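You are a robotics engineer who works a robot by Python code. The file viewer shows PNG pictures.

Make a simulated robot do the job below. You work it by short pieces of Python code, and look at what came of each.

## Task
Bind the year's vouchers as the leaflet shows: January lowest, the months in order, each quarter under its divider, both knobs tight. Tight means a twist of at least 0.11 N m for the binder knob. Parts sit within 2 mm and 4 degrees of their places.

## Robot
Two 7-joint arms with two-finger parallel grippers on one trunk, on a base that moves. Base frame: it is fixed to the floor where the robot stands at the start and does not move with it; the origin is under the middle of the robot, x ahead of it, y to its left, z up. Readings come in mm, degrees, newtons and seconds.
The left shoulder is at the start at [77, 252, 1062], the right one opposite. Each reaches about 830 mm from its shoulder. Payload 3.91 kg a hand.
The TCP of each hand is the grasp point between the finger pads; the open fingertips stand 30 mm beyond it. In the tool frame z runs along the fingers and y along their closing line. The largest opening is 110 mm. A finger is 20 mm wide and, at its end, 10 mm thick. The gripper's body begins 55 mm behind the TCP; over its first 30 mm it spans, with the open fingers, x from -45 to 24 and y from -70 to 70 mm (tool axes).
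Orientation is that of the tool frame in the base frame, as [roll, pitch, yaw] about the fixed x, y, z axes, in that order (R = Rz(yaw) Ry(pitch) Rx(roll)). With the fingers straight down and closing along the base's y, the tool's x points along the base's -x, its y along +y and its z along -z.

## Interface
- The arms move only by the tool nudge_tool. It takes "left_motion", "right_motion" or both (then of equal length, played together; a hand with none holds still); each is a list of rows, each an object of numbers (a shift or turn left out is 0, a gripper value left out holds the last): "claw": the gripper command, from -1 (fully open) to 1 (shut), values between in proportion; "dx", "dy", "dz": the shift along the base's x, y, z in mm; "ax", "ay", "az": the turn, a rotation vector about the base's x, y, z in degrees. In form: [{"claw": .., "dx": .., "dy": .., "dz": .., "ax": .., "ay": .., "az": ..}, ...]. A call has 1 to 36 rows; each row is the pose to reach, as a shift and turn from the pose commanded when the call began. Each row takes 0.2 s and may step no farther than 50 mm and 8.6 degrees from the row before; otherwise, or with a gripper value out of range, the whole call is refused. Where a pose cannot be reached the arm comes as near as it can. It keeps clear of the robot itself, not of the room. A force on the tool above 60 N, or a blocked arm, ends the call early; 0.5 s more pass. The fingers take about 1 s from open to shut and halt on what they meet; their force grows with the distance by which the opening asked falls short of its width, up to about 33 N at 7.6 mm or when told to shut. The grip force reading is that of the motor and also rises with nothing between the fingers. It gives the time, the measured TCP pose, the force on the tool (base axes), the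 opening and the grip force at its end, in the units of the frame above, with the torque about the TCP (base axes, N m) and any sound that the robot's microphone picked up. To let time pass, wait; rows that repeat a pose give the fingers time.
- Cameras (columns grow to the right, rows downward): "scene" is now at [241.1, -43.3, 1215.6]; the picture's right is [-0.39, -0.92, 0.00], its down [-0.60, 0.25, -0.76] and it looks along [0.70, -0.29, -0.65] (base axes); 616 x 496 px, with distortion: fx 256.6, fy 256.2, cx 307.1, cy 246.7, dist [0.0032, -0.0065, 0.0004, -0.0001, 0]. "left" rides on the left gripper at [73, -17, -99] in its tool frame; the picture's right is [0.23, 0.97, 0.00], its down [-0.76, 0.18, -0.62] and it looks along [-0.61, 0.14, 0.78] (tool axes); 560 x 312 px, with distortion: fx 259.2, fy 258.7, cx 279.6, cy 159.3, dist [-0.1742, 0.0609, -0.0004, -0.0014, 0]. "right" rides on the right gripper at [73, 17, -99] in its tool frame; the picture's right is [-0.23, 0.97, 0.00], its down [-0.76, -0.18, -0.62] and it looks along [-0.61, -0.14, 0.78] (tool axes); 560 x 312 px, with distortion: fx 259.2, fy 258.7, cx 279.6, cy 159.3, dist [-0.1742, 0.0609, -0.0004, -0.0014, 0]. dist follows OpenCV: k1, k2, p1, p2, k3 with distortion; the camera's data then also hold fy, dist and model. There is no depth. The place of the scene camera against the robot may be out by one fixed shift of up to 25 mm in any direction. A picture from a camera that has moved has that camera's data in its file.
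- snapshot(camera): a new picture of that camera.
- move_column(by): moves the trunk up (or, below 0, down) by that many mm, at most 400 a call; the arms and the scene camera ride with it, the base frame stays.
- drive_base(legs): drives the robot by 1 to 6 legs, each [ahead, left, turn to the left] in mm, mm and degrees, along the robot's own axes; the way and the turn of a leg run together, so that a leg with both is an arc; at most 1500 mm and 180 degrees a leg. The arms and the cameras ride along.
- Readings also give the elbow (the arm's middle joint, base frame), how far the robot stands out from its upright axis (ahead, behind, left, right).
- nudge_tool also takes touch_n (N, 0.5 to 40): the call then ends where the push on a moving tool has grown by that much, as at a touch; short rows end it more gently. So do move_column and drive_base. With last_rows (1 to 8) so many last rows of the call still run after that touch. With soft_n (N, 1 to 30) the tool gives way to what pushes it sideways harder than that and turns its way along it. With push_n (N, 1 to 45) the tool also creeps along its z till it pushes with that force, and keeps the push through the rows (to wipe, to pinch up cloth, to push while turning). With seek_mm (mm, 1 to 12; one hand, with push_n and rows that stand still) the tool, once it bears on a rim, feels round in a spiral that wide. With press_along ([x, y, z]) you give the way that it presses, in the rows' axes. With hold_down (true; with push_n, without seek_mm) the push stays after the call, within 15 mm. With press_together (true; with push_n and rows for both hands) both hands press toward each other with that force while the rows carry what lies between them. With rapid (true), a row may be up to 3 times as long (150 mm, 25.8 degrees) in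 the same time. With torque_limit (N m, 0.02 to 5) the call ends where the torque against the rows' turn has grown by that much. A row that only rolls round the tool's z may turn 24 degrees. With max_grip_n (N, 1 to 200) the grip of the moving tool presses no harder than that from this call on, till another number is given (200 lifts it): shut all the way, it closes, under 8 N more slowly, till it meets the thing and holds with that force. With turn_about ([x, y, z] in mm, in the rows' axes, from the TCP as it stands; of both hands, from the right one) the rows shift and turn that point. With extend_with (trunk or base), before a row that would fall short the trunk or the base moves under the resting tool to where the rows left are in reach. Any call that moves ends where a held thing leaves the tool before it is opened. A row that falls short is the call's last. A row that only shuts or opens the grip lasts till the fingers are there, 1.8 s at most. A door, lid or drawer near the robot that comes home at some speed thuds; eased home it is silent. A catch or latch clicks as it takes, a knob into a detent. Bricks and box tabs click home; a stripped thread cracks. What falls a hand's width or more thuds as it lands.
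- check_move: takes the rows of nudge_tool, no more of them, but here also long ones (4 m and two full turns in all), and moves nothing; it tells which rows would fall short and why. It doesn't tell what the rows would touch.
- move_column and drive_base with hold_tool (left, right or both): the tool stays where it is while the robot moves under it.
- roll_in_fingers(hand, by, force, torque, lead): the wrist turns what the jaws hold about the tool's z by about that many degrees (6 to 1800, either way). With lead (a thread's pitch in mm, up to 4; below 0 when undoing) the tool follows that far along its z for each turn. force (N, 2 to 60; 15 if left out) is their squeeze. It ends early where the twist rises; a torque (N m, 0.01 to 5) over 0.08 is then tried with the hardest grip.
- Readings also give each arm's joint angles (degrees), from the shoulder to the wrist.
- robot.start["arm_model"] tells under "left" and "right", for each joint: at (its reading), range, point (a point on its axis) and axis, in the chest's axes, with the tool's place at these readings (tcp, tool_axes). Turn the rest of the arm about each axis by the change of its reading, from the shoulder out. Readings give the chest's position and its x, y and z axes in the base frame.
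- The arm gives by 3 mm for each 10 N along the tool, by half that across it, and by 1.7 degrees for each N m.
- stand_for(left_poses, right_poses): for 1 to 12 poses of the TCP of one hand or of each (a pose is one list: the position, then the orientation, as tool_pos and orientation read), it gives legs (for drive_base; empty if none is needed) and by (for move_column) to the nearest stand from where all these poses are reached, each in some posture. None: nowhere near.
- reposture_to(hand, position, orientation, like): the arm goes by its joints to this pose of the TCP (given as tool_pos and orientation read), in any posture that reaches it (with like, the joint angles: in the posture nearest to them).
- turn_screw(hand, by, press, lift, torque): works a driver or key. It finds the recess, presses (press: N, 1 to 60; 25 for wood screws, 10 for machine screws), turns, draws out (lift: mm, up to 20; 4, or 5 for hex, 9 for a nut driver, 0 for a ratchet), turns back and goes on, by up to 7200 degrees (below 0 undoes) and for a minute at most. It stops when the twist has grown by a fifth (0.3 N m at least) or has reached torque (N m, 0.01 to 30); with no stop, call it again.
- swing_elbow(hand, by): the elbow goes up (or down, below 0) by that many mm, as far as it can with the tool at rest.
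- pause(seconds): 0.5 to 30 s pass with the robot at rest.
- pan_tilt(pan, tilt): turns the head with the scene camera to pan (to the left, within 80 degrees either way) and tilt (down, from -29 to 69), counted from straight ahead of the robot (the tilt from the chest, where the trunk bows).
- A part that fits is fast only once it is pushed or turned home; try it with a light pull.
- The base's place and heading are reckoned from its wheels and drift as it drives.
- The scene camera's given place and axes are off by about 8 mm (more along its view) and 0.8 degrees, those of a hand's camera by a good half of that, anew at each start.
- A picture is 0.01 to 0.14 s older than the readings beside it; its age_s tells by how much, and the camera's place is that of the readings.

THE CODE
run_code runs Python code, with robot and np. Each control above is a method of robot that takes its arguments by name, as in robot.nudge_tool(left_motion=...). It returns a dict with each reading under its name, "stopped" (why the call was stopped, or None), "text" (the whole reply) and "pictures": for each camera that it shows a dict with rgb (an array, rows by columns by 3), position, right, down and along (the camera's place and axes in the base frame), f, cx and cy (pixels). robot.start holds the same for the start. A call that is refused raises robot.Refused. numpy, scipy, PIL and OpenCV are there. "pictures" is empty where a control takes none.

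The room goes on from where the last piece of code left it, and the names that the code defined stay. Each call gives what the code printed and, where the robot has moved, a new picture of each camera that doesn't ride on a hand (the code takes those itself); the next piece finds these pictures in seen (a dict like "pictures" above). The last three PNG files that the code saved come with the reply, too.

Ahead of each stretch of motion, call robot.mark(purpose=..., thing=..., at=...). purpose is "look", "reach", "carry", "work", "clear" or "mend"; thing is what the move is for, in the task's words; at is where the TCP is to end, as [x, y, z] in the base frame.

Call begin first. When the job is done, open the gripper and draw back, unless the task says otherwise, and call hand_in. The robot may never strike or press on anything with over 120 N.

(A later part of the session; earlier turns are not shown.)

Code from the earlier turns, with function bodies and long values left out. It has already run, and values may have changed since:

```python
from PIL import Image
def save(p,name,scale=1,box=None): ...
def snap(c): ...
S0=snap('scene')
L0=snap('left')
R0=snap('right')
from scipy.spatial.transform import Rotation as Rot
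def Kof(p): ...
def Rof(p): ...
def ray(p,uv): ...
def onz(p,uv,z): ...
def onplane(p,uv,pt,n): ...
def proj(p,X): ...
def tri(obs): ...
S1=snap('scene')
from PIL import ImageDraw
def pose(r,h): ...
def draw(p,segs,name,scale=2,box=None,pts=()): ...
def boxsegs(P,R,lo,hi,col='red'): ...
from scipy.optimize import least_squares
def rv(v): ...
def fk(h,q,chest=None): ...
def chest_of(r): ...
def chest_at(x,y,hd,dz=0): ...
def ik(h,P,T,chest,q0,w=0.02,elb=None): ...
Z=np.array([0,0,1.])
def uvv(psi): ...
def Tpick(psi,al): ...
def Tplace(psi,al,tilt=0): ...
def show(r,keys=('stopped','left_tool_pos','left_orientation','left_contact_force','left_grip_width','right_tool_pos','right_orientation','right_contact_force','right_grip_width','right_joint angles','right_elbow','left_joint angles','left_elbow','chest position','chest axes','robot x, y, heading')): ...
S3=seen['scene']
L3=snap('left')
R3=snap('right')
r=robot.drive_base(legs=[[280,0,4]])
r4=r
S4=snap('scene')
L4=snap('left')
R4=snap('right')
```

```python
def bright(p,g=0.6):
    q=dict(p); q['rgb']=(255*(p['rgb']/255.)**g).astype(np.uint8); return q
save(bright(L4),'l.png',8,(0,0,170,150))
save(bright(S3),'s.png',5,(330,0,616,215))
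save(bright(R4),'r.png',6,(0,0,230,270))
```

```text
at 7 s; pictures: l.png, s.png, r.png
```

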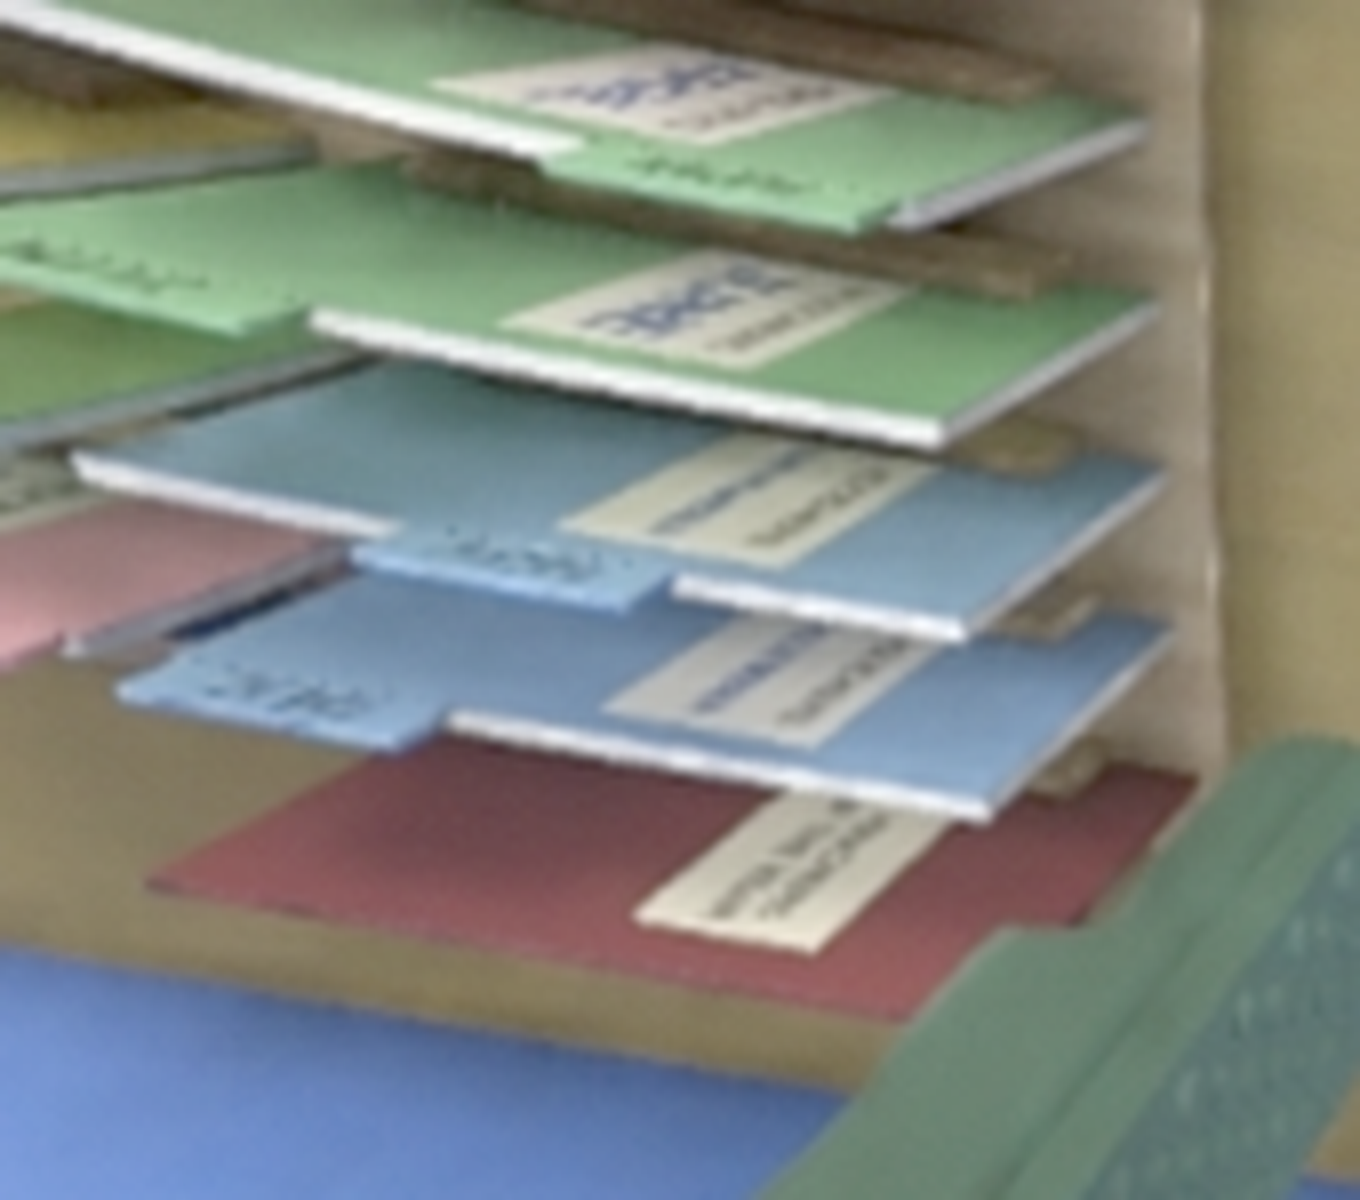

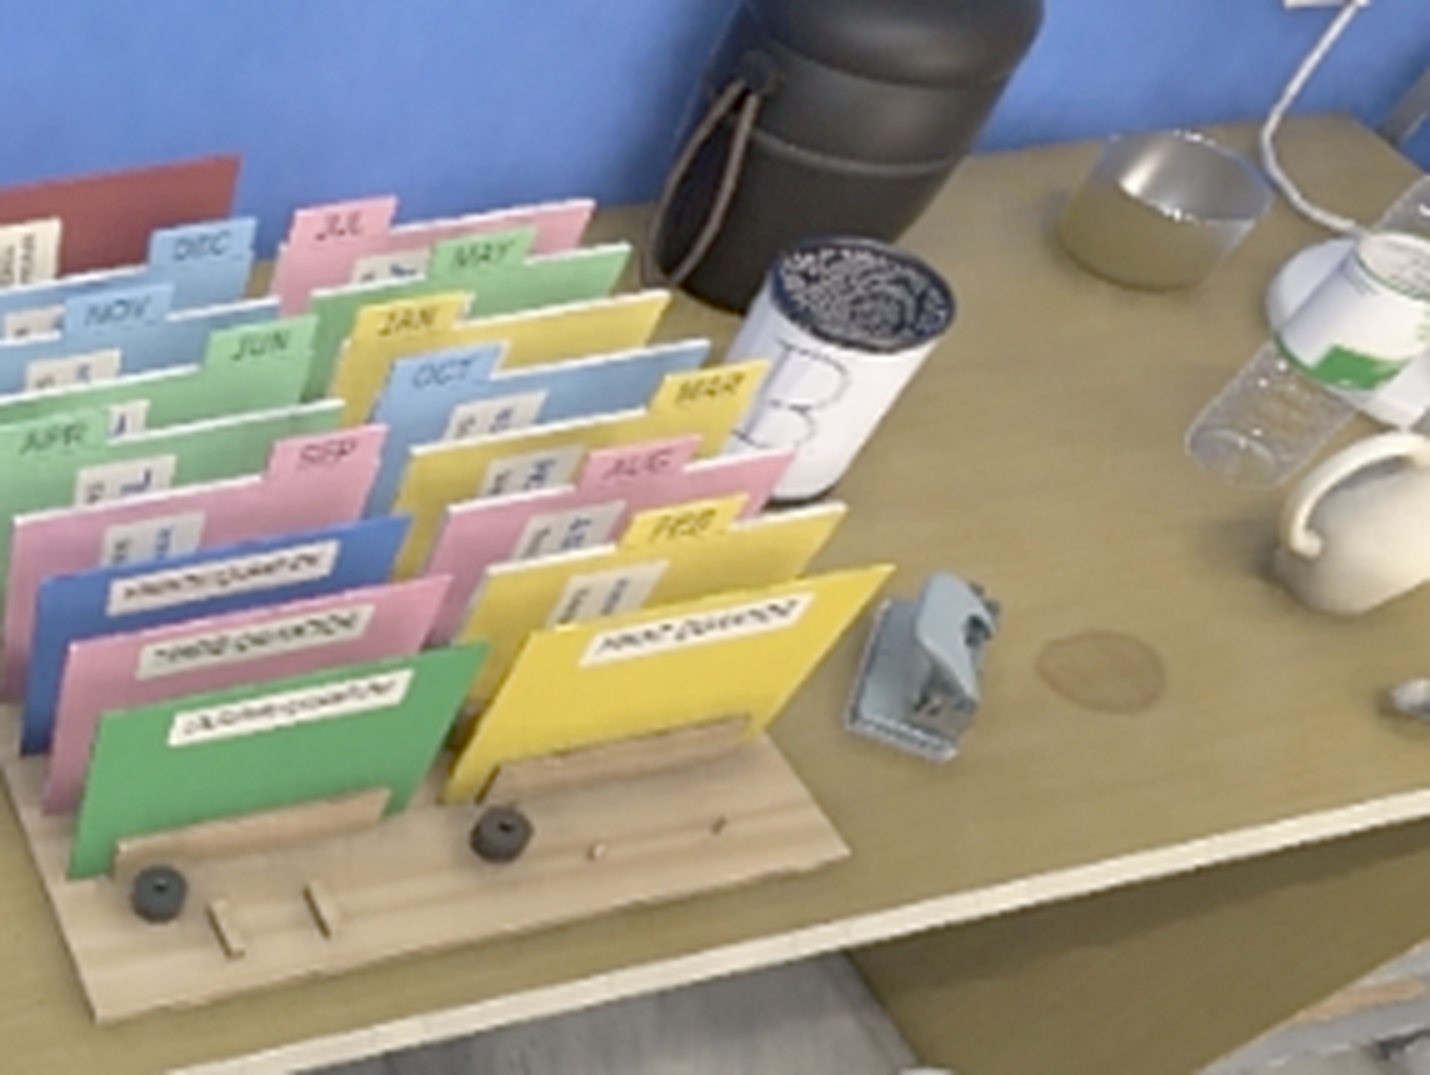

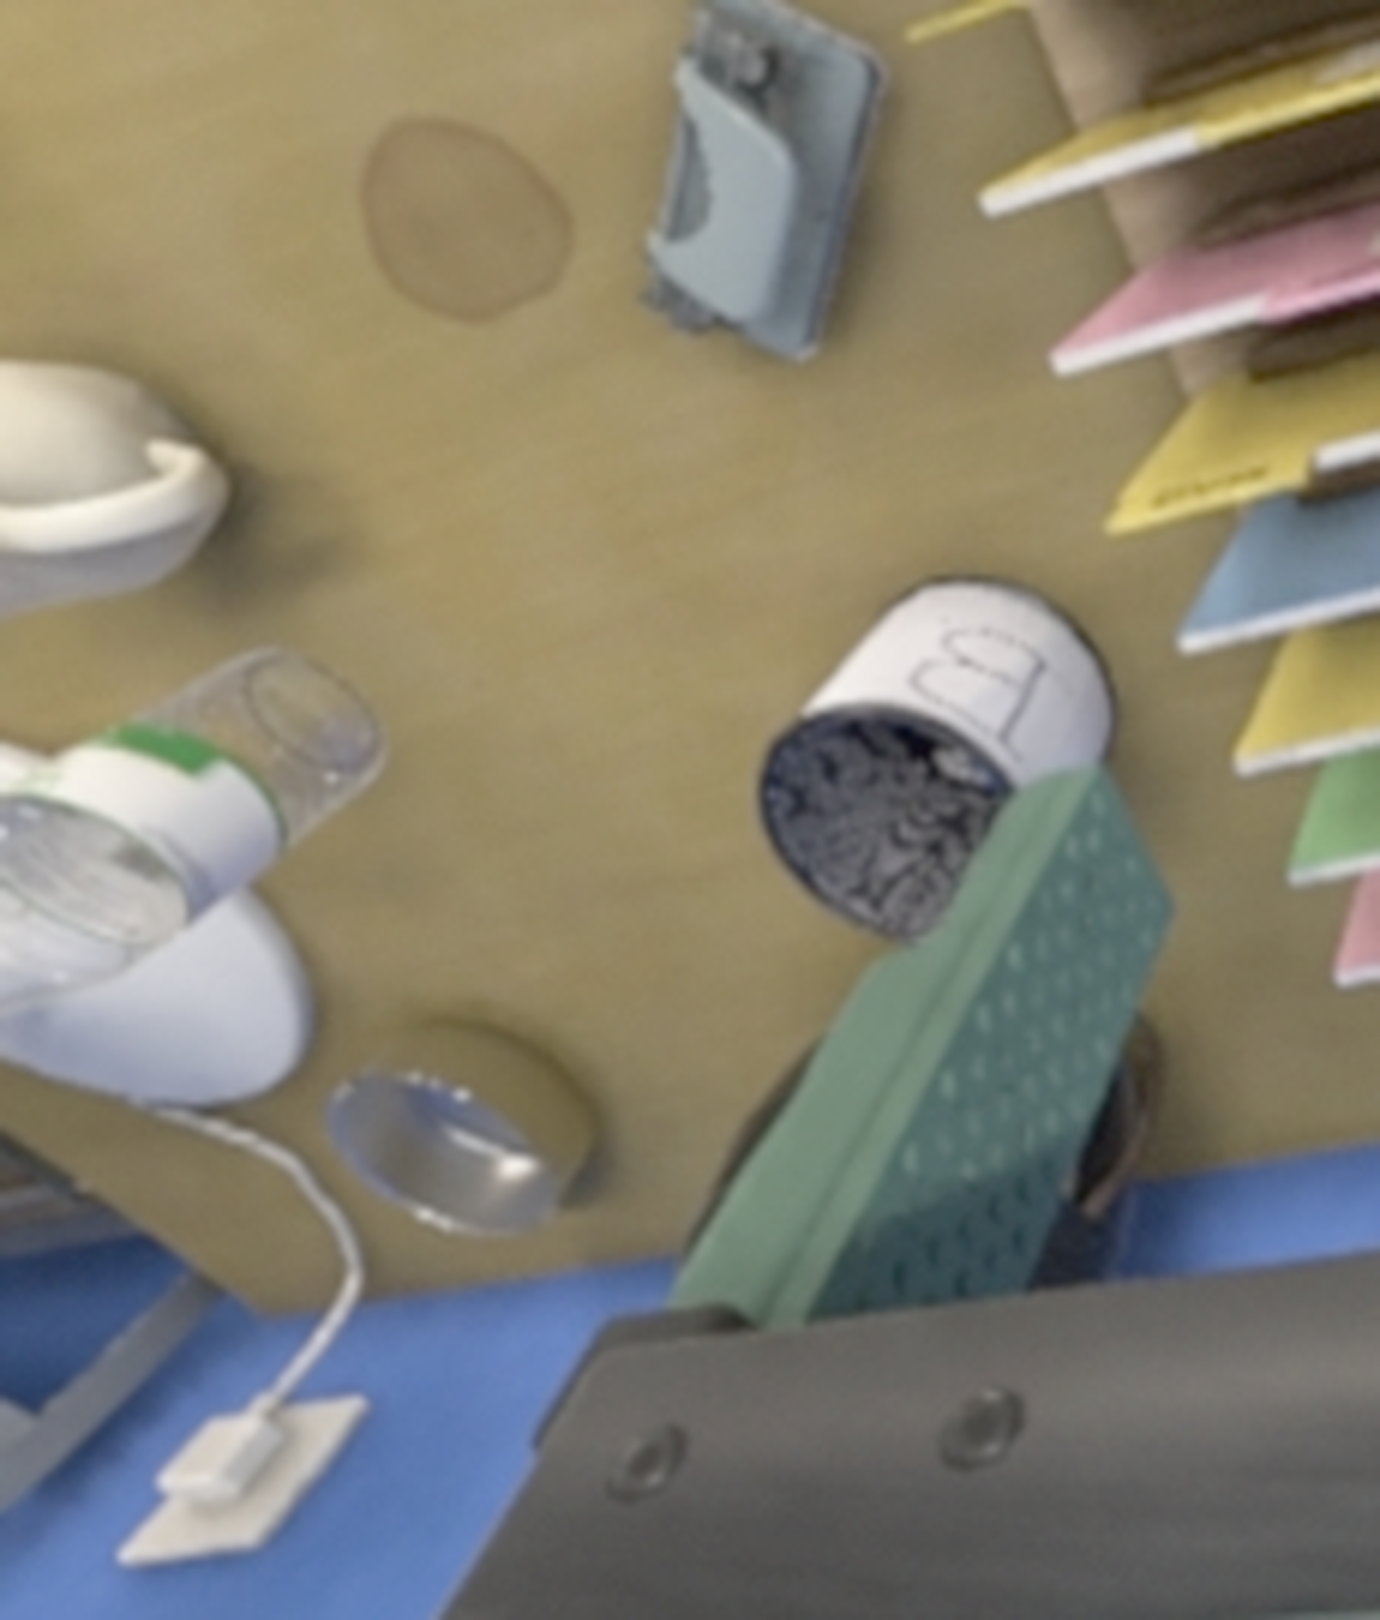

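```python
save(bright(R4,0.5),'r.png',12,(270,50,350,170))
save(bright(L4,0.5),'l.png',14,(0,20,80,100))
save(bright(S4,0.5),'s.png',12,(420,110,520,210))
```

```text
at 7 s; pictures: r.png, l.png, s.png
```

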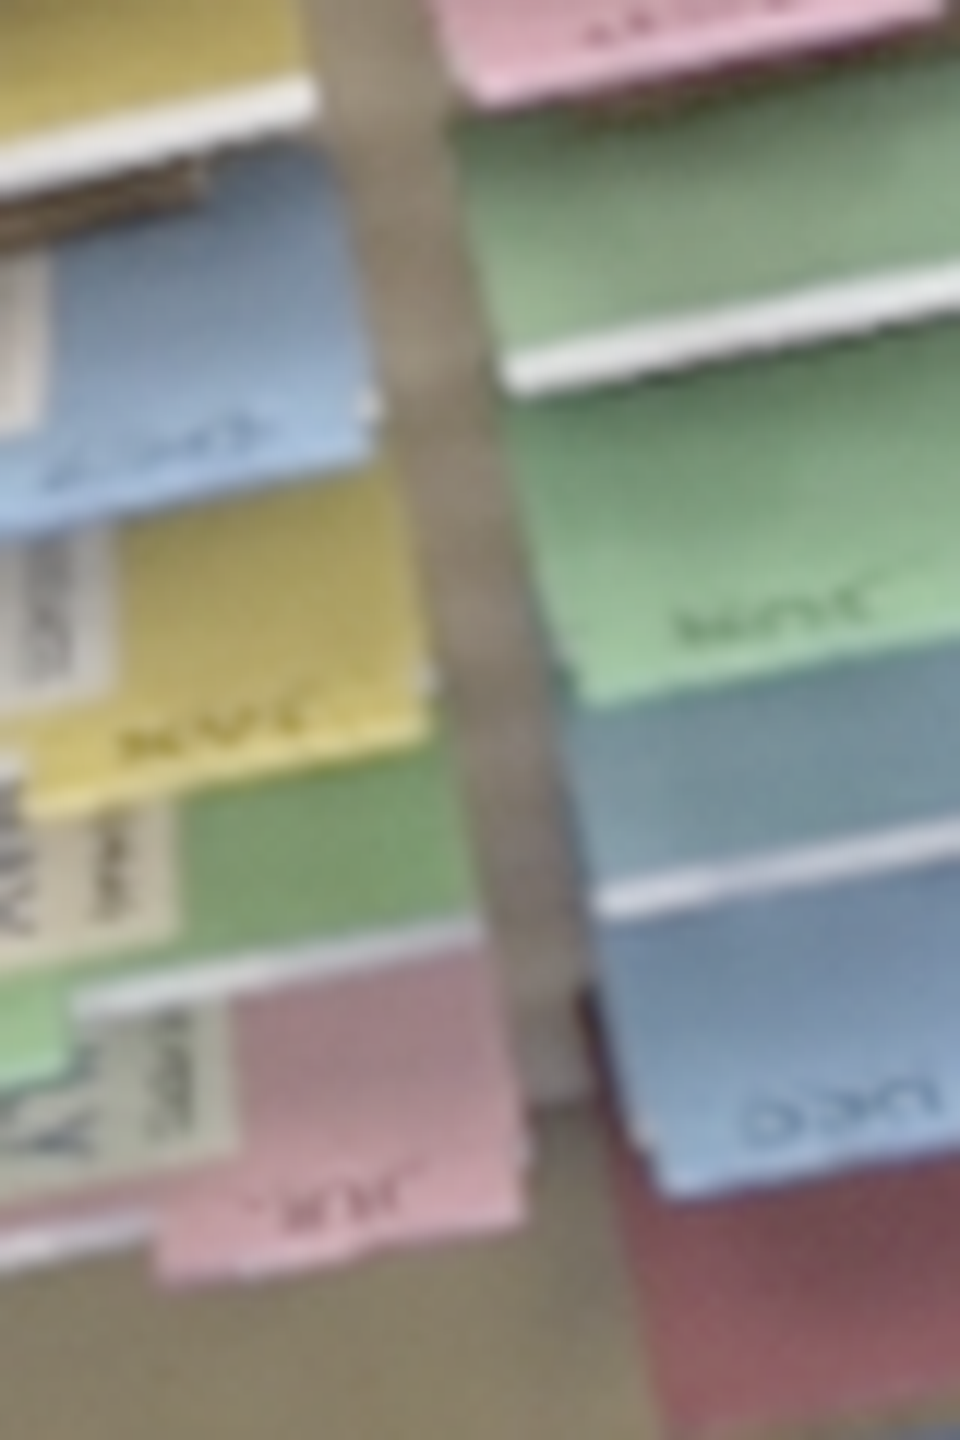

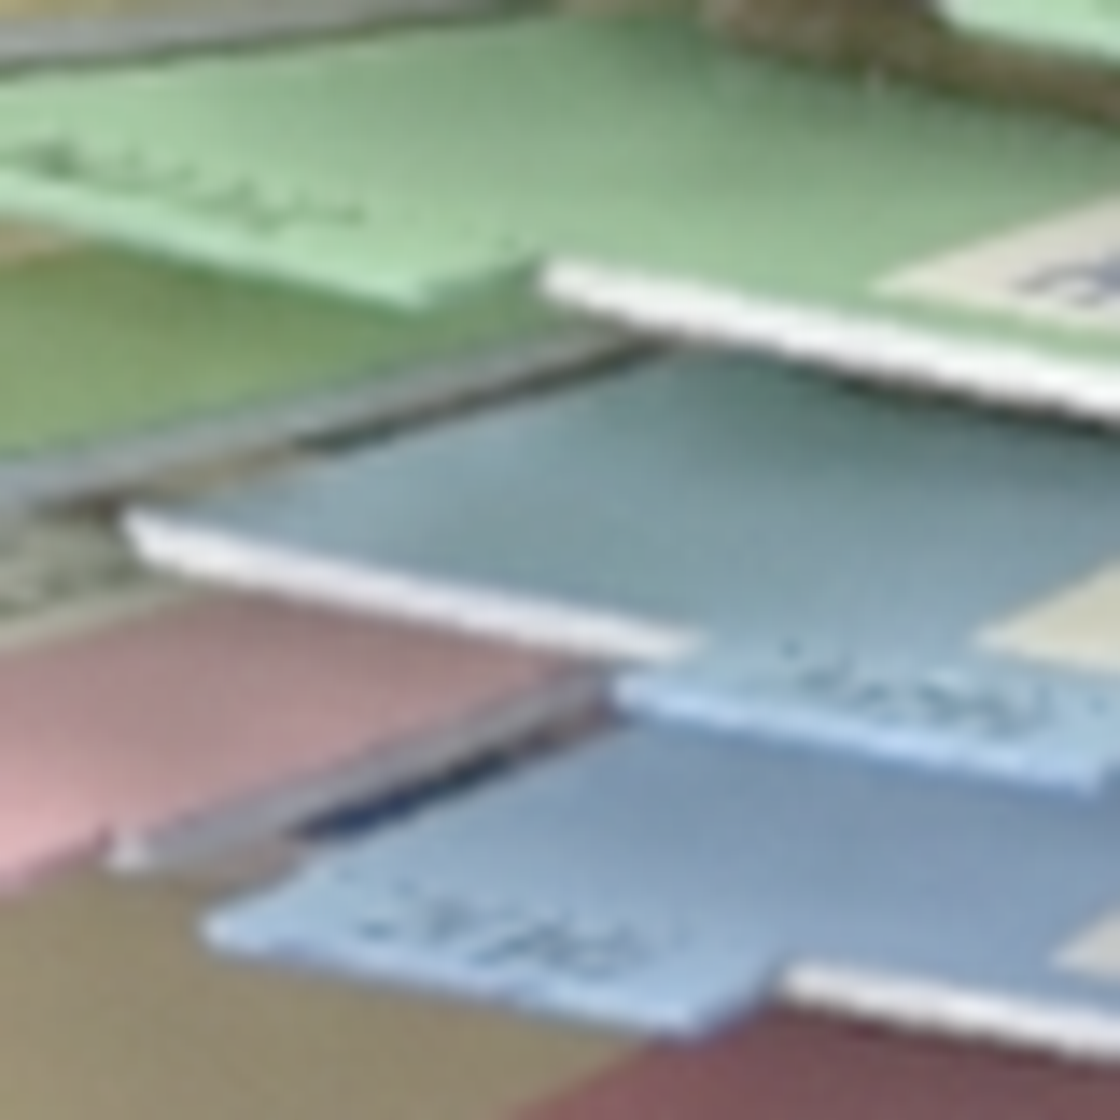

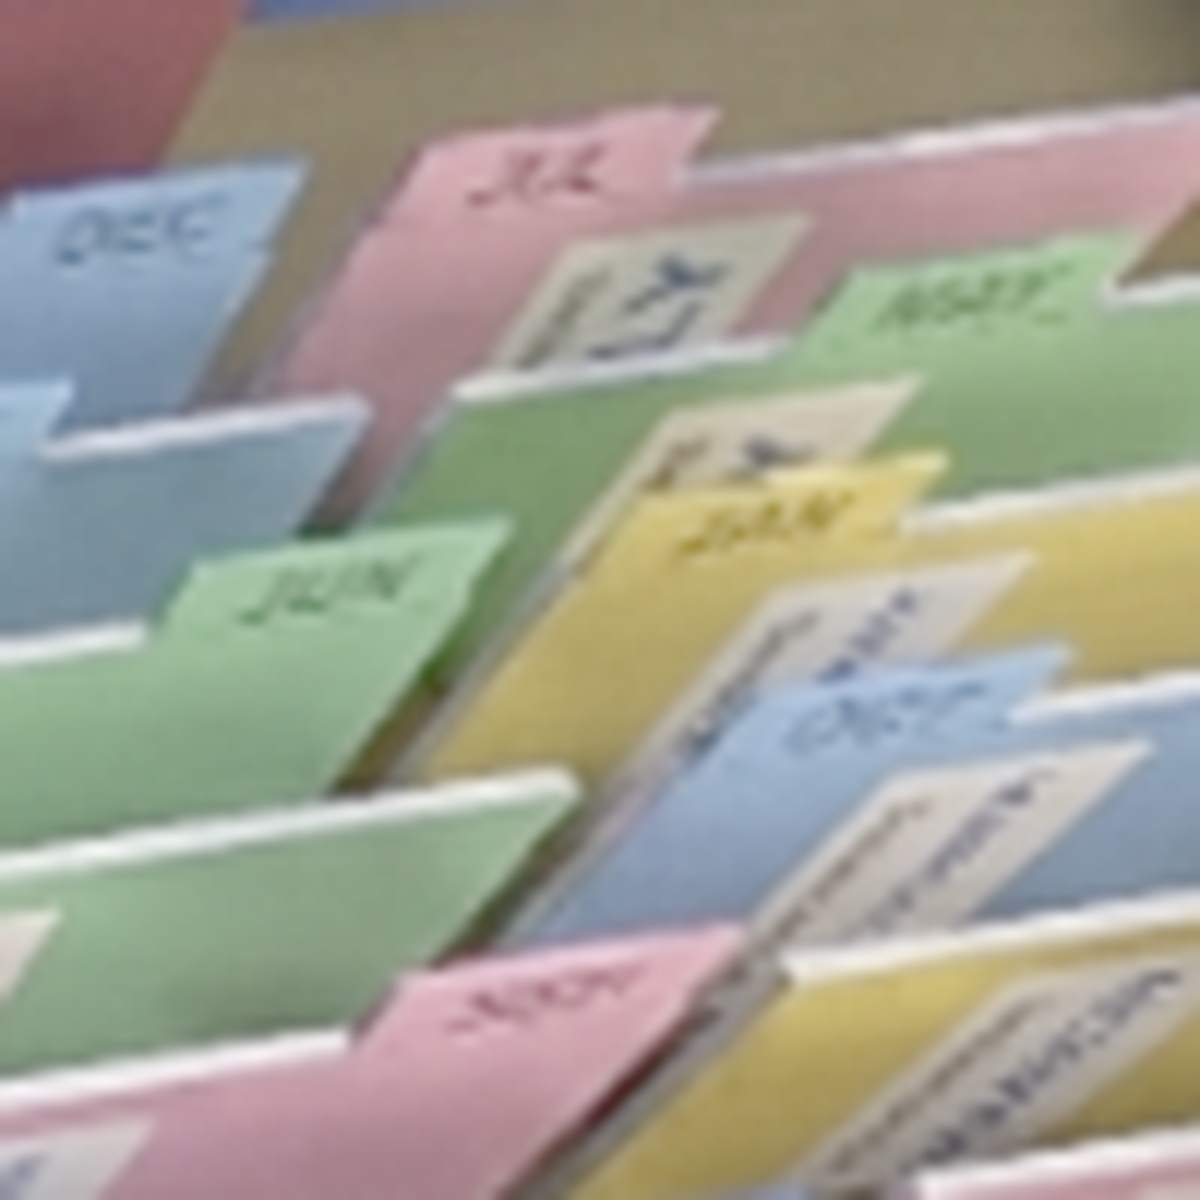

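```python
def grid(p,box,scale,step=10):
    im=Image.fromarray(p['rgb']).crop(box); im=im.resize((int(im.width*scale),int(im.height*scale)),Image.BICUBIC); d=ImageDraw.Draw(im)
    for x in range(-(-box[0]//step)*step,box[2],step):
        X=(x-box[0]+.5)*scale; d.line([(X,0),(X,6)],fill='white'); d.text((X-8,7),str(x),fill='white')
    for y in range(-(-box[1]//step)*step,box[3],step):
        Y=(y-box[1]+.5)*scale; d.line([(0,Y),(6,Y)],fill='white'); d.text((8,Y-5),str(y),fill='white')
    return im
def mosaic(ims,name,cols=2):
    w=max(i.width for i in ims);h=max(i.height for i in ims); rows=-(-len(ims)//cols)
    M=Image.new('RGB',(w*cols,h*rows))
    for k,i in enumerate(ims): M.paste(i,((k%cols)*w,(k//cols)*h))
    M.save(name)
mosaic([grid(S4,(255,190,355,290),7),grid(L4,(180,0,280,100),7),grid(R4,(435,0,555,100),6),grid(L0,(180,115,280,220),7)],'m.png')
save(L3,'l.png',2);save(R3,'r.png',2)
```

```text
at 7 s; pictures: m.png, l.png, r.png
```

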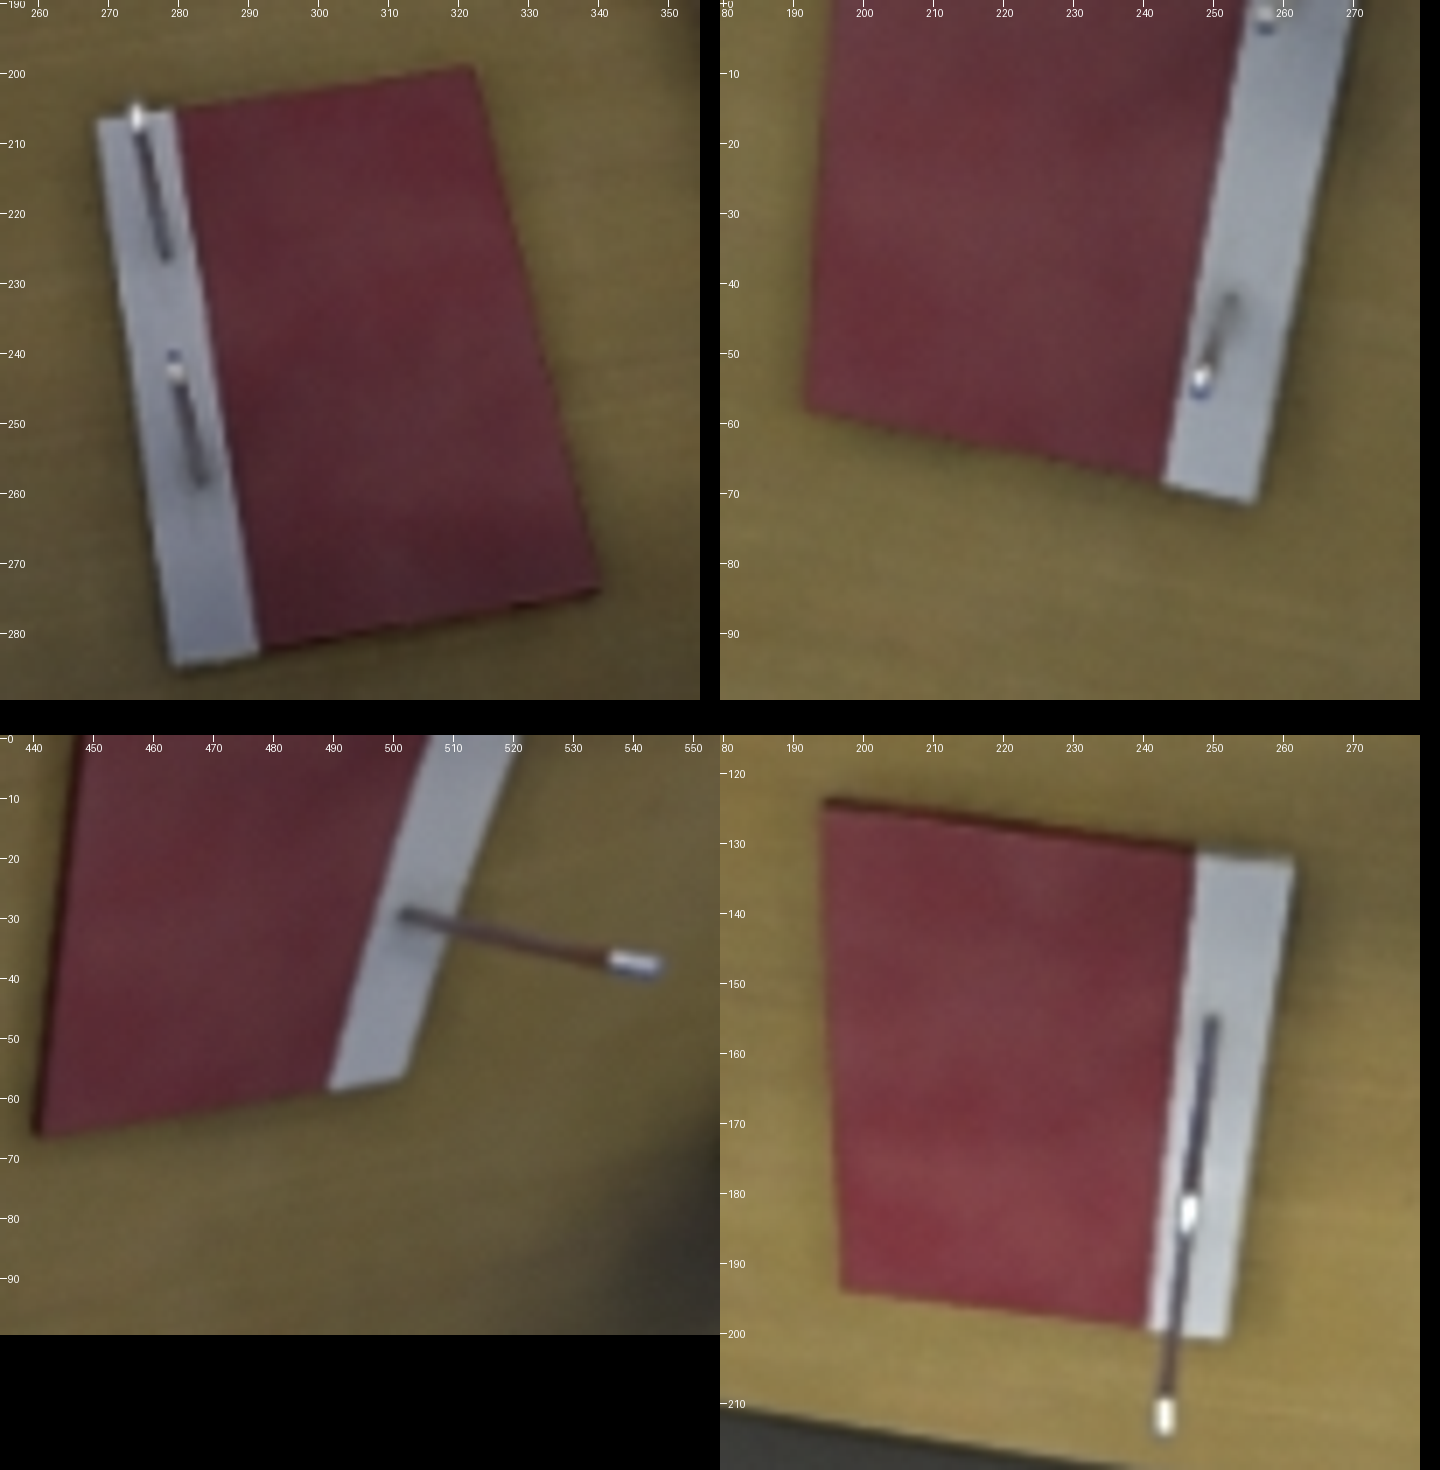

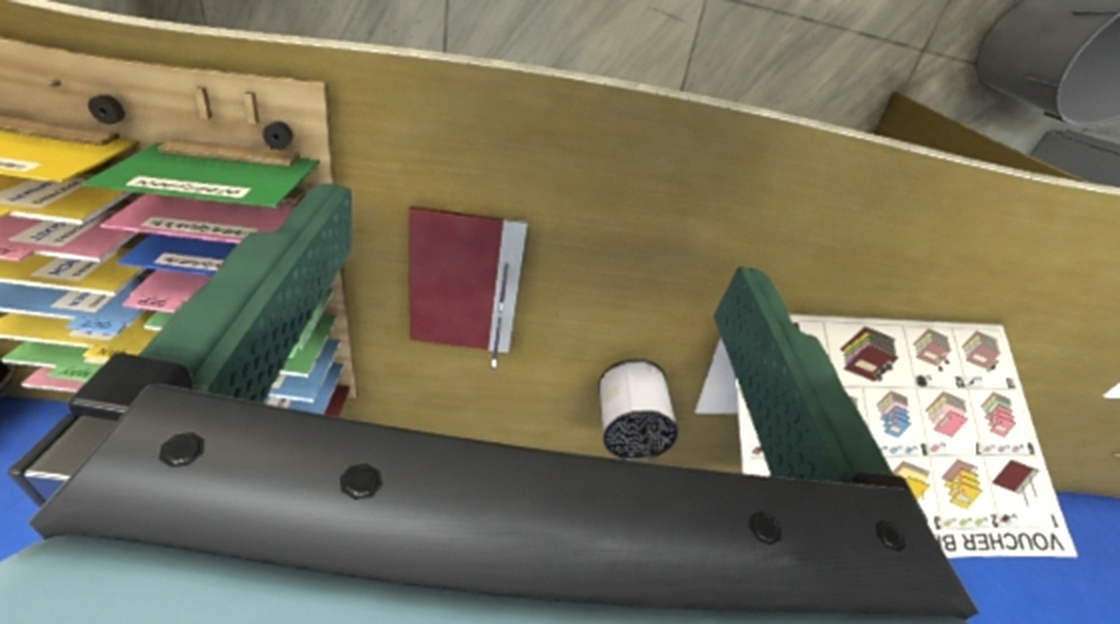

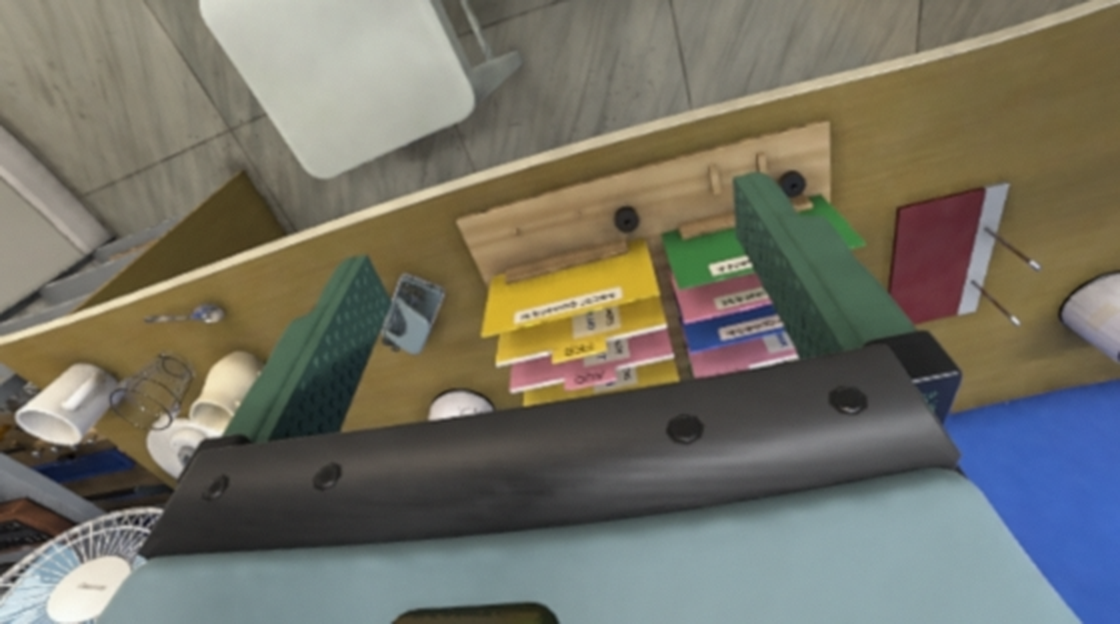

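```python
OBS=[]  # (pic, cam, predrive, name, uv, sigma)
def add(p,cam,pre,d,box=(0,0),sc=None,sg=0.5):
    for k,uv in d.items():
        uv=np.array(uv,float)
        if sc: uv=uv/sc-0.5+np.array(box)
        OBS.append((p,cam,pre,k,uv,sg))
add(S4,'scene',0,dict(Bfl=(268.4,206.8),Sf=(279.2,205.1),Bfr=(321.9,198.9),Bnr=(340.2,273.4),Sn=(291.6,282.4),Bnl=(279.1,284.4),Pf0=(278.4,226.4),Pf1=(273.9,204.5),Pn0=(283.5,258.4),Pn1=(279.2,240.2)))
add(L4,'left',0,dict(Bfr=(191.6,58.1),Sf=(242.9,68.6),Bfl=(256.1,71.4),Pf0=(252.6,42.1),Pf1=(247.9,55.4),Pn1=(257.4,3.2)))
add(R4,'right',0,dict(Bfr=(441.5,66.5),Sf=(489.2,58.8),Bfl=(502,56.5),Pf0=(502.2,29.3),Pf1=(544.5,38.2)))
add(L0,'left',1,dict(Bnr=(193.9,124.9),Sn=(247.6,131.4),Bnl=(261.5,133.1),Bfl=(251.8,200.6),Sf=(240.5,199.5),Bfr=(196.8,193.8),Pn0=(249.6,155.2),Pn1=(246.2,185.5),Pf1=(242.9,214.1)))
add(S4,'scene',0,dict(covR=(535,58),JULR=(953,117),MAYR=(1005,184),JANR=(1058,255),OCTR=(1113,332),AUGR=(1238,499),FEBR=(1305,592),Q1R=(1370,692),Q4L=(295,651),Q4R=(760,576),SEPL=(258,556),APRR=(665,402),JUNL=(194,381),NOVL=(166,301),NOVR=(578,245),DECL=(136,228),MARL=(752,478),AUGL=(808,568),rkL=(315,1163),rkR=(1250,972),Q2L=(372,868),Q2R=(873,779),Q1L=(920,772),Q3R=(815,673),k1=(405,996),k2=(833,932)),(335,95),5)
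add(R4,'right',0,dict(Q1R=(8,30),FEBR=(70,169),AUGR=(128,301),AUGL=(701,152),MARL=(730,290),OCTR=(235,535),JANR=(280,637),MAYR=(326,730),JULR=(364,815),Q4R=(765,142),Q4L=(1385,14),SEPL=(1379,164),APRR=(812,405),JUNL=(1361,423),NOVL=(1351,534),NOVR=(850,626),covR=(877,847)),(150,0),5)
add(L4,'left',0,dict(JUNL=(940,436),NOVL=(965,632),DECL=(989,813),NOVR=(73,460),covR=(148,885)),(0,0),8)
add(R0,'right',1,dict(rkR=(55,362),rkL=(1134,88),Q1R=(125,714),Q1L=(640,604),Q2R=(699,585),Q2L=(1242,458),k2=(547,374)),(210,60),5)
add(S0,'scene',1,dict(rkL=(213,857),rkR=(1318,346),Q2L=(105,341),Q2R=(692,130),Q1L=(748,103),Q3R=(603,48),k1=(273,596),k2=(801,394)),(290,220),8)
add(S3,'scene',1,dict(covR=(240,156),JULR=(595,203),MAYR=(630,246),JANR=(670,295),OCTR=(710,344),AUGR=(795,454),FEBR=(847,507),Q1R=(894,567),Q1L=(530,632),Q2R=(488,644),Q2L=(103,712),Q3R=(452,575),Q4R=(412,517),Q4L=(38,579),SEPL=(14,519),rkL=(96,1018),rkR=(851,850),MARL=(412,452),AUGL=(448,510)),(330,0),5)
add(S1,'scene',1,dict(Bfl=(485,451),Bfr=(769,548),Bnr=(734,858),Bnl=(390,718),Pf1=(570,388),Pn1=(534,506),Pf0=(498,528),Pn0=(461,642)),(340,150),5)
add(L3,'left',1,dict(Bnr=(410,210),Bnl=(527,224),Bfr=(411,339),Bfl=(508,352),rkL=(325,84),Q2R=(84,183),k2=(103,109),k1=(275,134)),(0,0),2,0.8)
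add(R3,'right',1,dict(Bnr=(899,209),Bnl=(1010,184),Bfr=(892,324),Bfl=(975,312),rkL=(830,122),rkR=(457,220),Q1R=(481,337),Q2L=(865,245),Pn1=(1040,268),Pf1=(1020,324)),(0,0),2,0.8)
FING=[]
for p,cam,rr,d in [(R4,'right',r4,{(10,55,30):(734,178),(-10,55,30):(737,238),(10,-55,30):(368,258),(-10,-55,30):(391,298)}),(L4,'left',r4,{(10,-55,30):(351,189),(-10,-55,30):(352,252),(10,55,30):(740,268),(-10,55,30):(716,315)})]:
    P,R=pose(rr,cam)
    for k,uv in d.items(): FING.append((p,cam,P+R@np.array(k),np.array(uv)/2-.5,1.5))
CAL={'left':np.zeros(6),'right':np.zeros(6),'scene':np.zeros(9),'drive':np.zeros(3)}
def cal(p,cam,pre=0,C=None):
    C=C or CAL; c=C[cam]; R=Rof(p); o=np.array(p['position'])+R@c[:3]; R=R@rv(c[3:6])
    if cam=='scene': o=o+c[6:9]
    if pre:
        d=C['drive']; Zr=rv([0,0,d[2]]); piv=np.array([280,0,0.]); o=Zr@(o-piv)+piv+[d[0],d[1],0]; R=Zr@R
    q=dict(p); q['position']=o; q['right'],q['down'],q['along']=R.T; return q
def fproj(p,X):
    Xc=(np.atleast_2d(X)-p['position'])@np.array([p['right'],p['down'],p['along']]).T
    x,y=Xc[:,0]/Xc[:,2],Xc[:,1]/Xc[:,2]; k1,k2,p1,p2,k3=p['dist']; r2=x*x+y*y; g=1+k1*r2+k2*r2*r2
    return np.stack([p['f']*(x*g+2*p1*x*y+p2*(r2+2*x*x))+p['cx'],p['fy']*(y*g+p1*(r2+2*y*y)+2*p2*x*y)+p['cy']],1)
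def BA(verbose=True,extra=None):
    global CAL,PT
    names=sorted({o[3] for o in OBS if sum(1 for b in OBS if b[3]==o[3])>1}); idx={n:i for i,n in enumerate(names)}
    X0=np.array([tri([(cal(o[0],o[1],o[2]),o[4]) for o in OBS if o[3]==n])[0] for n in names])
    groups={}
    for o in OBS:
        if o[3] in idx: groups.setdefault(id(o[0]),[]).append(o)
    G=[(g[0][0],g[0][1],g[0][2],[idx[o[3]] for o in g],np.array([o[4] for o in g]),np.array([o[5] for o in g])[:,None]) for g in groups.values()]
    sig=np.array([3,3,3,.35,.35,.35]*2+[6,6,8,.6,.6,.6,12,12,12]+[8,8,.6])
    def un(x): return {'left':x[:6],'right':x[6:12],'scene':x[12:21],'drive':x[21:24]},x[24:].reshape(-1,3)
    def f(x):
        C,X=un(x); e=[x[:24]/sig]
        for p,cam,pre,ii,uv,sg in G: e.append(((fproj(cal(p,cam,pre,C),X[ii])-uv)/sg).ravel())
        for p,cam,Xw,uv,sg in FING: e.append(((fproj(cal(p,cam,0,C),Xw)-uv)/sg).ravel())
        if extra: e.append(np.array(extra({n:X[i] for n,i in idx.items()})))
        return np.concatenate(e)
    x0=np.concatenate([CAL['left'],CAL['right'],CAL['scene'],CAL['drive'],X0.ravel()])
    s=least_squares(f,x0,loss='soft_l1',f_scale=2,max_nfev=40)
    CAL,X=un(s.x); PT={n:X[i] for n,i in idx.items()}
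    if verbose:
        print(CAL); print('rms',np.sqrt(np.mean(s.fun**2)))
        print('sd',np.sqrt(np.diag(np.linalg.inv(s.jac.T@s.jac)))[:24])
        for o in OBS:
            if o[3] in idx:
                e=fproj(cal(o[0],o[1],o[2]),PT[o[3]])[0]-o[4]
                if np.linalg.norm(e)>1.5: print('res',o[1],o[2],o[3],e)
        for p,cam,Xw,uv,sg in FING: print('fing',cam,fproj(cal(p,cam),Xw)[0]-uv)
BA()
for k,v in PT.items(): print(k,v.round(1))
```

```text
{'left': array([ 2.93, -2.82,  3.2 ,  0.18,  0.27,  0.23]), 'right': array([ 3.28,  0.06, -3.85,  0.02,  0.07,  0.22]), 'scene': array([-5.34, -2.58,  0.01, -0.02,  0.11,  0.38, 14.16,  0.76, -7.42]), 'drive': array([ 4.49,  0.77, -0.13])}
rms 0.6708537833744677
sd [0.67 0.66 1.02 0.15 0.16 0.1  0.67 0.7  1.07 0.16 0.16 0.09 2.22 1.86
 1.34 0.09 0.18 0.08 1.46 1.82 1.83 1.17 0.75 0.1 ]
res right 1 Bnr [1.17 1.04]
res right 1 Bfr [-2.68  3.96]
fing right [ 0.41 -0.64]
fing right [0.12 0.08]
fing right [-0.75 -2.05]
fing right [1.01 3.45]
fing left [ 0.72 -0.54]
fing left [ 0.2  -0.21]
fing left [-0.01 -0.97]
fing left [-1.37  1.79]
APRR [ 773.7 -339.   860.2]
AUGL [ 692.  -362.2  860.6]
AUGR [ 702.9 -542.4  858.7]
Bfl [813.8  66.2 756.8]
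Bfr [820.4 -61.4 756.7]
Bnl [624.8  54.4 757.5]
Bnr [634.1 -73.  757.2]
DECL [ 889.3 -150.9  858.7]
FEBR [ 661.  -544.4  860. ]
JANR [ 828.5 -534.3  859.3]
JULR [ 912.9 -529.1  858.8]
JUNL [ 804.3 -156.2  861.2]
MARL [ 734.  -359.4  859.6]
MAYR [ 869.6 -530.   860.6]
NOVL [ 846.3 -153.6  860.7]
NOVR [ 857.  -333.5  860.3]
OCTR [ 786.5 -536.2  859.4]
Pf0 [759.8  46.4 757.8]
Pf1 [759.8  46.6 845.1]
Pn0 [679.2  41.1 760.3]
Pn1 [681.2  41.8 844.2]
Q1L [ 609.2 -367.2  861.7]
Q1R [ 621.1 -547.2  859.2]
Q2L [ 596.3 -170.2  861.3]
Q2R [ 607.3 -348.1  861.1]
Q3R [ 649.7 -347.   860.9]
Q4L [ 679.2 -164.7  862.1]
Q4R [ 691.8 -344.   859.9]
SEPL [ 720.2 -161.6  862.1]
Sf [815.3  40.3 757.3]
Sn [624.9  28.5 760.4]
covR [ 942.6 -332.2  883.1]
k1 [ 569.7 -207.3  774.3]
k2 [ 574.5 -382.4  774.5]
rkL [ 515.3 -163.9  755.7]
rkR [ 540.9 -560.8  755.4]
at 7 s; pictures: none, as the robot has not moved
```

```python
from scipy.spatial.transform import Slerp
from scipy.ndimage import gaussian_filter1d
ST=r4
def cur(h): return pose(ST,h)
def claw(w): return float(np.clip(1-2*w/110.,-1,1))
def path(h,keys,v=45,w=7.8,n=None,smooth=0.35,start=None,ease=1.0):
    """keys: list of (P,R); returns sampled poses along a corner-rounded path"""
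    P0,R0_=start or cur(h); K=[(P0,R0_)]+[(np.array(k[0],float),k[1]) for k in keys]
    rs=Rot.from_matrix([k[1] for k in K]); Ps=np.array([k[0] for k in K])
    c=np.maximum(np.linalg.norm(np.diff(Ps,axis=0),axis=1)/v,np.degrees((rs[1:]*rs[:-1].inv()).magnitude())/w)+1e-4
    t=np.r_[0,np.cumsum(c)]; tt=np.linspace(0,t[-1],400)
    P=np.stack([np.interp(tt,t,Ps[:,i]) for i in range(3)],1); Q=Slerp(t,rs)(tt).as_quat()
    for i in range(1,len(Q)):
        if Q[i]@Q[i-1]<0: Q[i]*=-1
    if smooth and len(K)>2:
        sg=smooth/t[-1]*400; m=min(int(4*sg)+2,399)
        def sm(A):
            B=np.r_[2*A[0]-A[m:0:-1],A,2*A[-1]-A[-2:-m-2:-1]]; return gaussian_filter1d(B,sg,axis=0,mode='nearest')[m:-m]
        P=sm(P);Q=sm(Q);P[-1]=Ps[-1];P[0]=Ps[0]
    Rr=Rot.from_quat(Q)
    c=np.maximum(np.linalg.norm(np.diff(P,axis=0),axis=1)/v,np.degrees((Rr[1:]*Rr[:-1].inv()).magnitude())/w)+1e-9
    s=np.r_[0,np.cumsum(c)]
    N=n or max(1,int(np.ceil(s[-1]+ease)))
    wt=np.ones(N)
    if N>2 and ease: wt[0]=wt[-1]=0.5
    ss=np.minimum(np.cumsum(wt)/wt.sum()*s[-1],s[-1])
    Pn=np.stack([np.interp(ss,s,P[:,i]) for i in range(3)],1); Rn=Slerp(s,Rr)(ss).as_matrix()
    Rn[-1]=K[-1][1]
    return list(zip(Pn,Rn))
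def rows(h,poses,cl=None,start=None):
    P0,R0_=start or cur(h); out=[]
    for i,(P,R) in enumerate(poses):
        d=P-P0; a=np.degrees(Rot.from_matrix(R@R0_.T).as_rotvec())
        row=dict(zip(('dx','dy','dz','ax','ay','az'),[round(float(x),3) for x in (*d,*a)]))
        if cl is not None:
            c=cl[i] if hasattr(cl,'__len__') else cl
            if c is not None: row['claw']=float(c)
        out.append(row)
    return out
def brief(r,hs=('left','right')):
    print('t',r['time'],'stopped',r['stopped'],{k:r[k] for k in r if 'sound' in k})
    for h in hs: print(h,r[h+'_tool_pos'],r[h+'_orientation'],'F',r[h+'_contact_force'],'M',r[h+'_moment'],'w',r[h+'_grip_width'],'gf',r[h+'_grasp_force'],'\n  q',r[h+'_joint angles'],'elb',r[h+'_elbow'])
def nudge(quiet=False,**kw):
    global ST
    r=robot.nudge_tool(**kw); ST=r
    if not quiet: brief(r,[h for h in('left','right') if h+'_motion' in kw])
    extra=[l for l in r['text'].split('\n') if not any(l.startswith(k) for k in ('time','left_','right_','trunk','robot x','stands','chest','head'))]
    if extra: print('NOTE',extra)
    return r
def Tobs(psi,be):
    u,v=uvv(psi); b=np.radians(be); z=-np.sin(b)*v-np.cos(b)*Z; y=-u; return np.array([np.cross(y,z),y,z]).T
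PSI=3.6; U,V=uvv(PSI)
M0=(PT['Pf1']+PT['Pn1'])/2; print(M0,np.degrees(np.arctan2(*(PT['Pf1']-PT['Pn1'])[[1,0]])))
ch=chest_of(ST); ql=np.array(ST['left_joint angles']); qr=np.array(ST['right_joint angles'])
for nm,P,T in [('post',(720,50,798),Tobs(3.6,40)),('post25',(720,50,798),Tobs(3.6,25)),('post2',(724,85,798),Tobs(-23,40)),('obs',(724,95,915),Tobs(-23,20))]:
    q,e,ea,pts=ik('left',np.array(P,float),T,ch,ql); print(nm,q.round(0),round(e,1),round(ea,1),pts[3].round(0),pts[5].round(0))
for nm,P,T in [('JAN',(824,-465,858),Tpick(4,25)),('JUL up',(908,-460,1000),Tpick(4,25)),('cover',(935,-260,880),Tpick(4,25)),('cover up',(935,-260,1020),Tpick(4,25)),('Q2',(603,-280,858),Tpick(4,25)),('Q2 up',(603,-280,1000),Tpick(4,25)),('Q1',(616,-477,858),Tpick(4,25)),('place',(671,8,855),Tplace(-23,25)),('place',(671,8,815),Tplace(-23,25))]:
    q,e,ea,pts=ik('right',np.array(P,float),T,ch,qr); print(nm,q.round(0),round(e,1),round(ea,1),pts[3].round(0),pts[5].round(0))
S4c=cal(S4,'scene');R4c=cal(R4,'right');S3c=cal(S3,'scene',1);S0c=cal(S0,'scene',1)
print('pot base',onz(S4c,(552,133),750),onz(S4c,(527,120),750),'cupB',tri([(S4c,(590,144)),(R4c,(147,137))]),'handle',tri([(S0c,(360+220/5,100+120/5)),(S4c,(612,45))]))
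print('cupL',tri([(S4c,(174,182)),(cal(L4,'left'),(342,127))]))
```

```text
[720.53  44.19 844.63] 3.4859541826644476
post [ 65.  28. -62. 102.  70. -62. 145.] 0.0 0.0 [522. 414. 929.] [712. 172. 944.]
post25 [ 72.  24. -68. 101.  62. -75. 156.] 0.0 0.0 [554. 392. 947.] [715. 130. 970.]
post2 [ 77.  29. -72.  89.  95. -70. 111.] 0.0 0.0 [560. 420. 975.] [772. 197. 944.]
obs [ 93.  29. -72. 104.  87. -87. 134.] 0.0 0.0 [ 600.  421. 1047.] [ 749.  155. 1094.]
JAN [ -54.  119.   45.   62.  141.  -67. -109.] 0.0 0.0 [ 556. -504. 1167.] [ 830. -545. 1030.]
JUL up [ -53.  137.   51.   29.  145.  -92. -111.] 0.1 0.0 [ 625. -432. 1190.] [ 914. -540. 1172.]
cover [-61. 145.  57.  52. 140. -66. -90.] 0.0 0.0 [ 654. -388. 1156.] [ 941. -340. 1052.]
cover up [-46. 144.  56.  55. 141. -77. -83.] 0.0 0.0 [ 640. -397. 1229.] [ 941. -340. 1192.]
Q2 [-11.  95.   6. 134.  93. -49. -53.] 0.0 0.0 [ 419. -565. 1163.] [ 609. -360. 1030.]
Q2 up [ 13.  77.  22. 139. 107. -88. -43.] 0.0 0.0 [ 391. -563. 1089.] [ 609. -360. 1172.]
Q1 [-14.  64.  36. 106.  94. -91. -90.] 0.0 0.0 [ 313. -547. 1039.] [ 622. -557. 1030.]
place [  0.  -1. -20. 121.  62. -23.  21.] 0.0 0.0 [ 242. -229.  841.] [ 530. -119.  855.]
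place [ 13.  21. -40. 114. 107.   6.  -9.] 0.0 0.0 [ 319. -343.  840.] [ 530. -119.  815.]
pot base [ 964.88 -721.68  750.  ] [1020.25 -675.57  750.  ] cupB (array([ 843.1, -672.2,  834.2]), [0.9, 0.9]) handle (array([1047.4, -760.7,  930.2]), [3.8, 3.8])
cupL (array([842. , 246.9, 839. ]), [0.9, 0.9])
at 7 s; pictures: none, as the robot has not moved
```

```python
TL=Tobs(3.5,32); PL=M0+V*14+Z*68
TR=Tpick(PSI,25); PR=PT['JANR']+V*70; PR[2]=945
pl=path('left',[(PL,TL)],w=7); pr=path('right',[(PR,TR)],n=len(pl))
n=len(pl); lm=rows('left',pl,-1); rm=rows('right',pr,list(np.linspace(-1,claw(26),n)))
c=robot.check_move(left_motion=lm,right_motion=rm); print(n,c['text'])
```

```text
15 every row is in reach
at 7 s; pictures: scene
```

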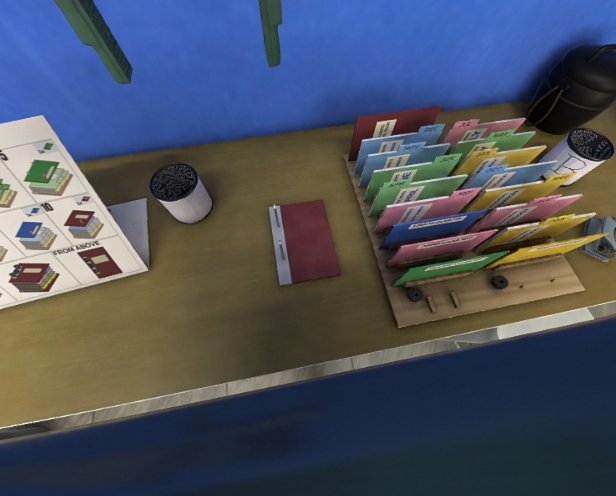

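```python
robot.mark(purpose='reach',thing='binder base (left hand) and January vouchers (right hand)',at=[float(x) for x in PL])
r=nudge(left_motion=lm,right_motion=rm); r5=r
print(PL,PR, r['chest position'])
S5=snap('scene'); L5=snap('left'); R5=snap('right')
save(L5,'l.png',2.5);save(R5,'r.png',2.5)
```

```text
t 11.4 stopped None {}
left [719.7, 58.6, 913.6] [-180.0, -31.9, -86.6] F [0.0, -0.4, -0.5] M [0.01, -0.02, -0.02] w 109.9 gf 0.1 
  q [98.8, 33.9, -84.4, 111.5, 84.2, -60.6, 164.5] elb [594.3, 445.0, 1073.8]
right [824.0, -465.0, 945.2] [-179.8, 25.1, -86.3] F [-0.4, -1.2, -0.2] M [-0.03, -0.03, 0.02] w 25.6 gf 0.0 
  q [-37.6, 117.3, 38.2, 67.7, 138.9, -74.1, -102.7] elb [535.5, -514.7, 1210.0]
NOTE ["left joints allow a turn about the tool's z of: [330.0, -10.0]", "right joints allow a turn about the tool's z of: [280.0, -70.0]"]
[719.65  58.16 912.63] [ 824.12 -464.45  945.  ] [323.1, 12.3, 1160.9]
at 11 s; pictures: scene, l.png, r.png
```

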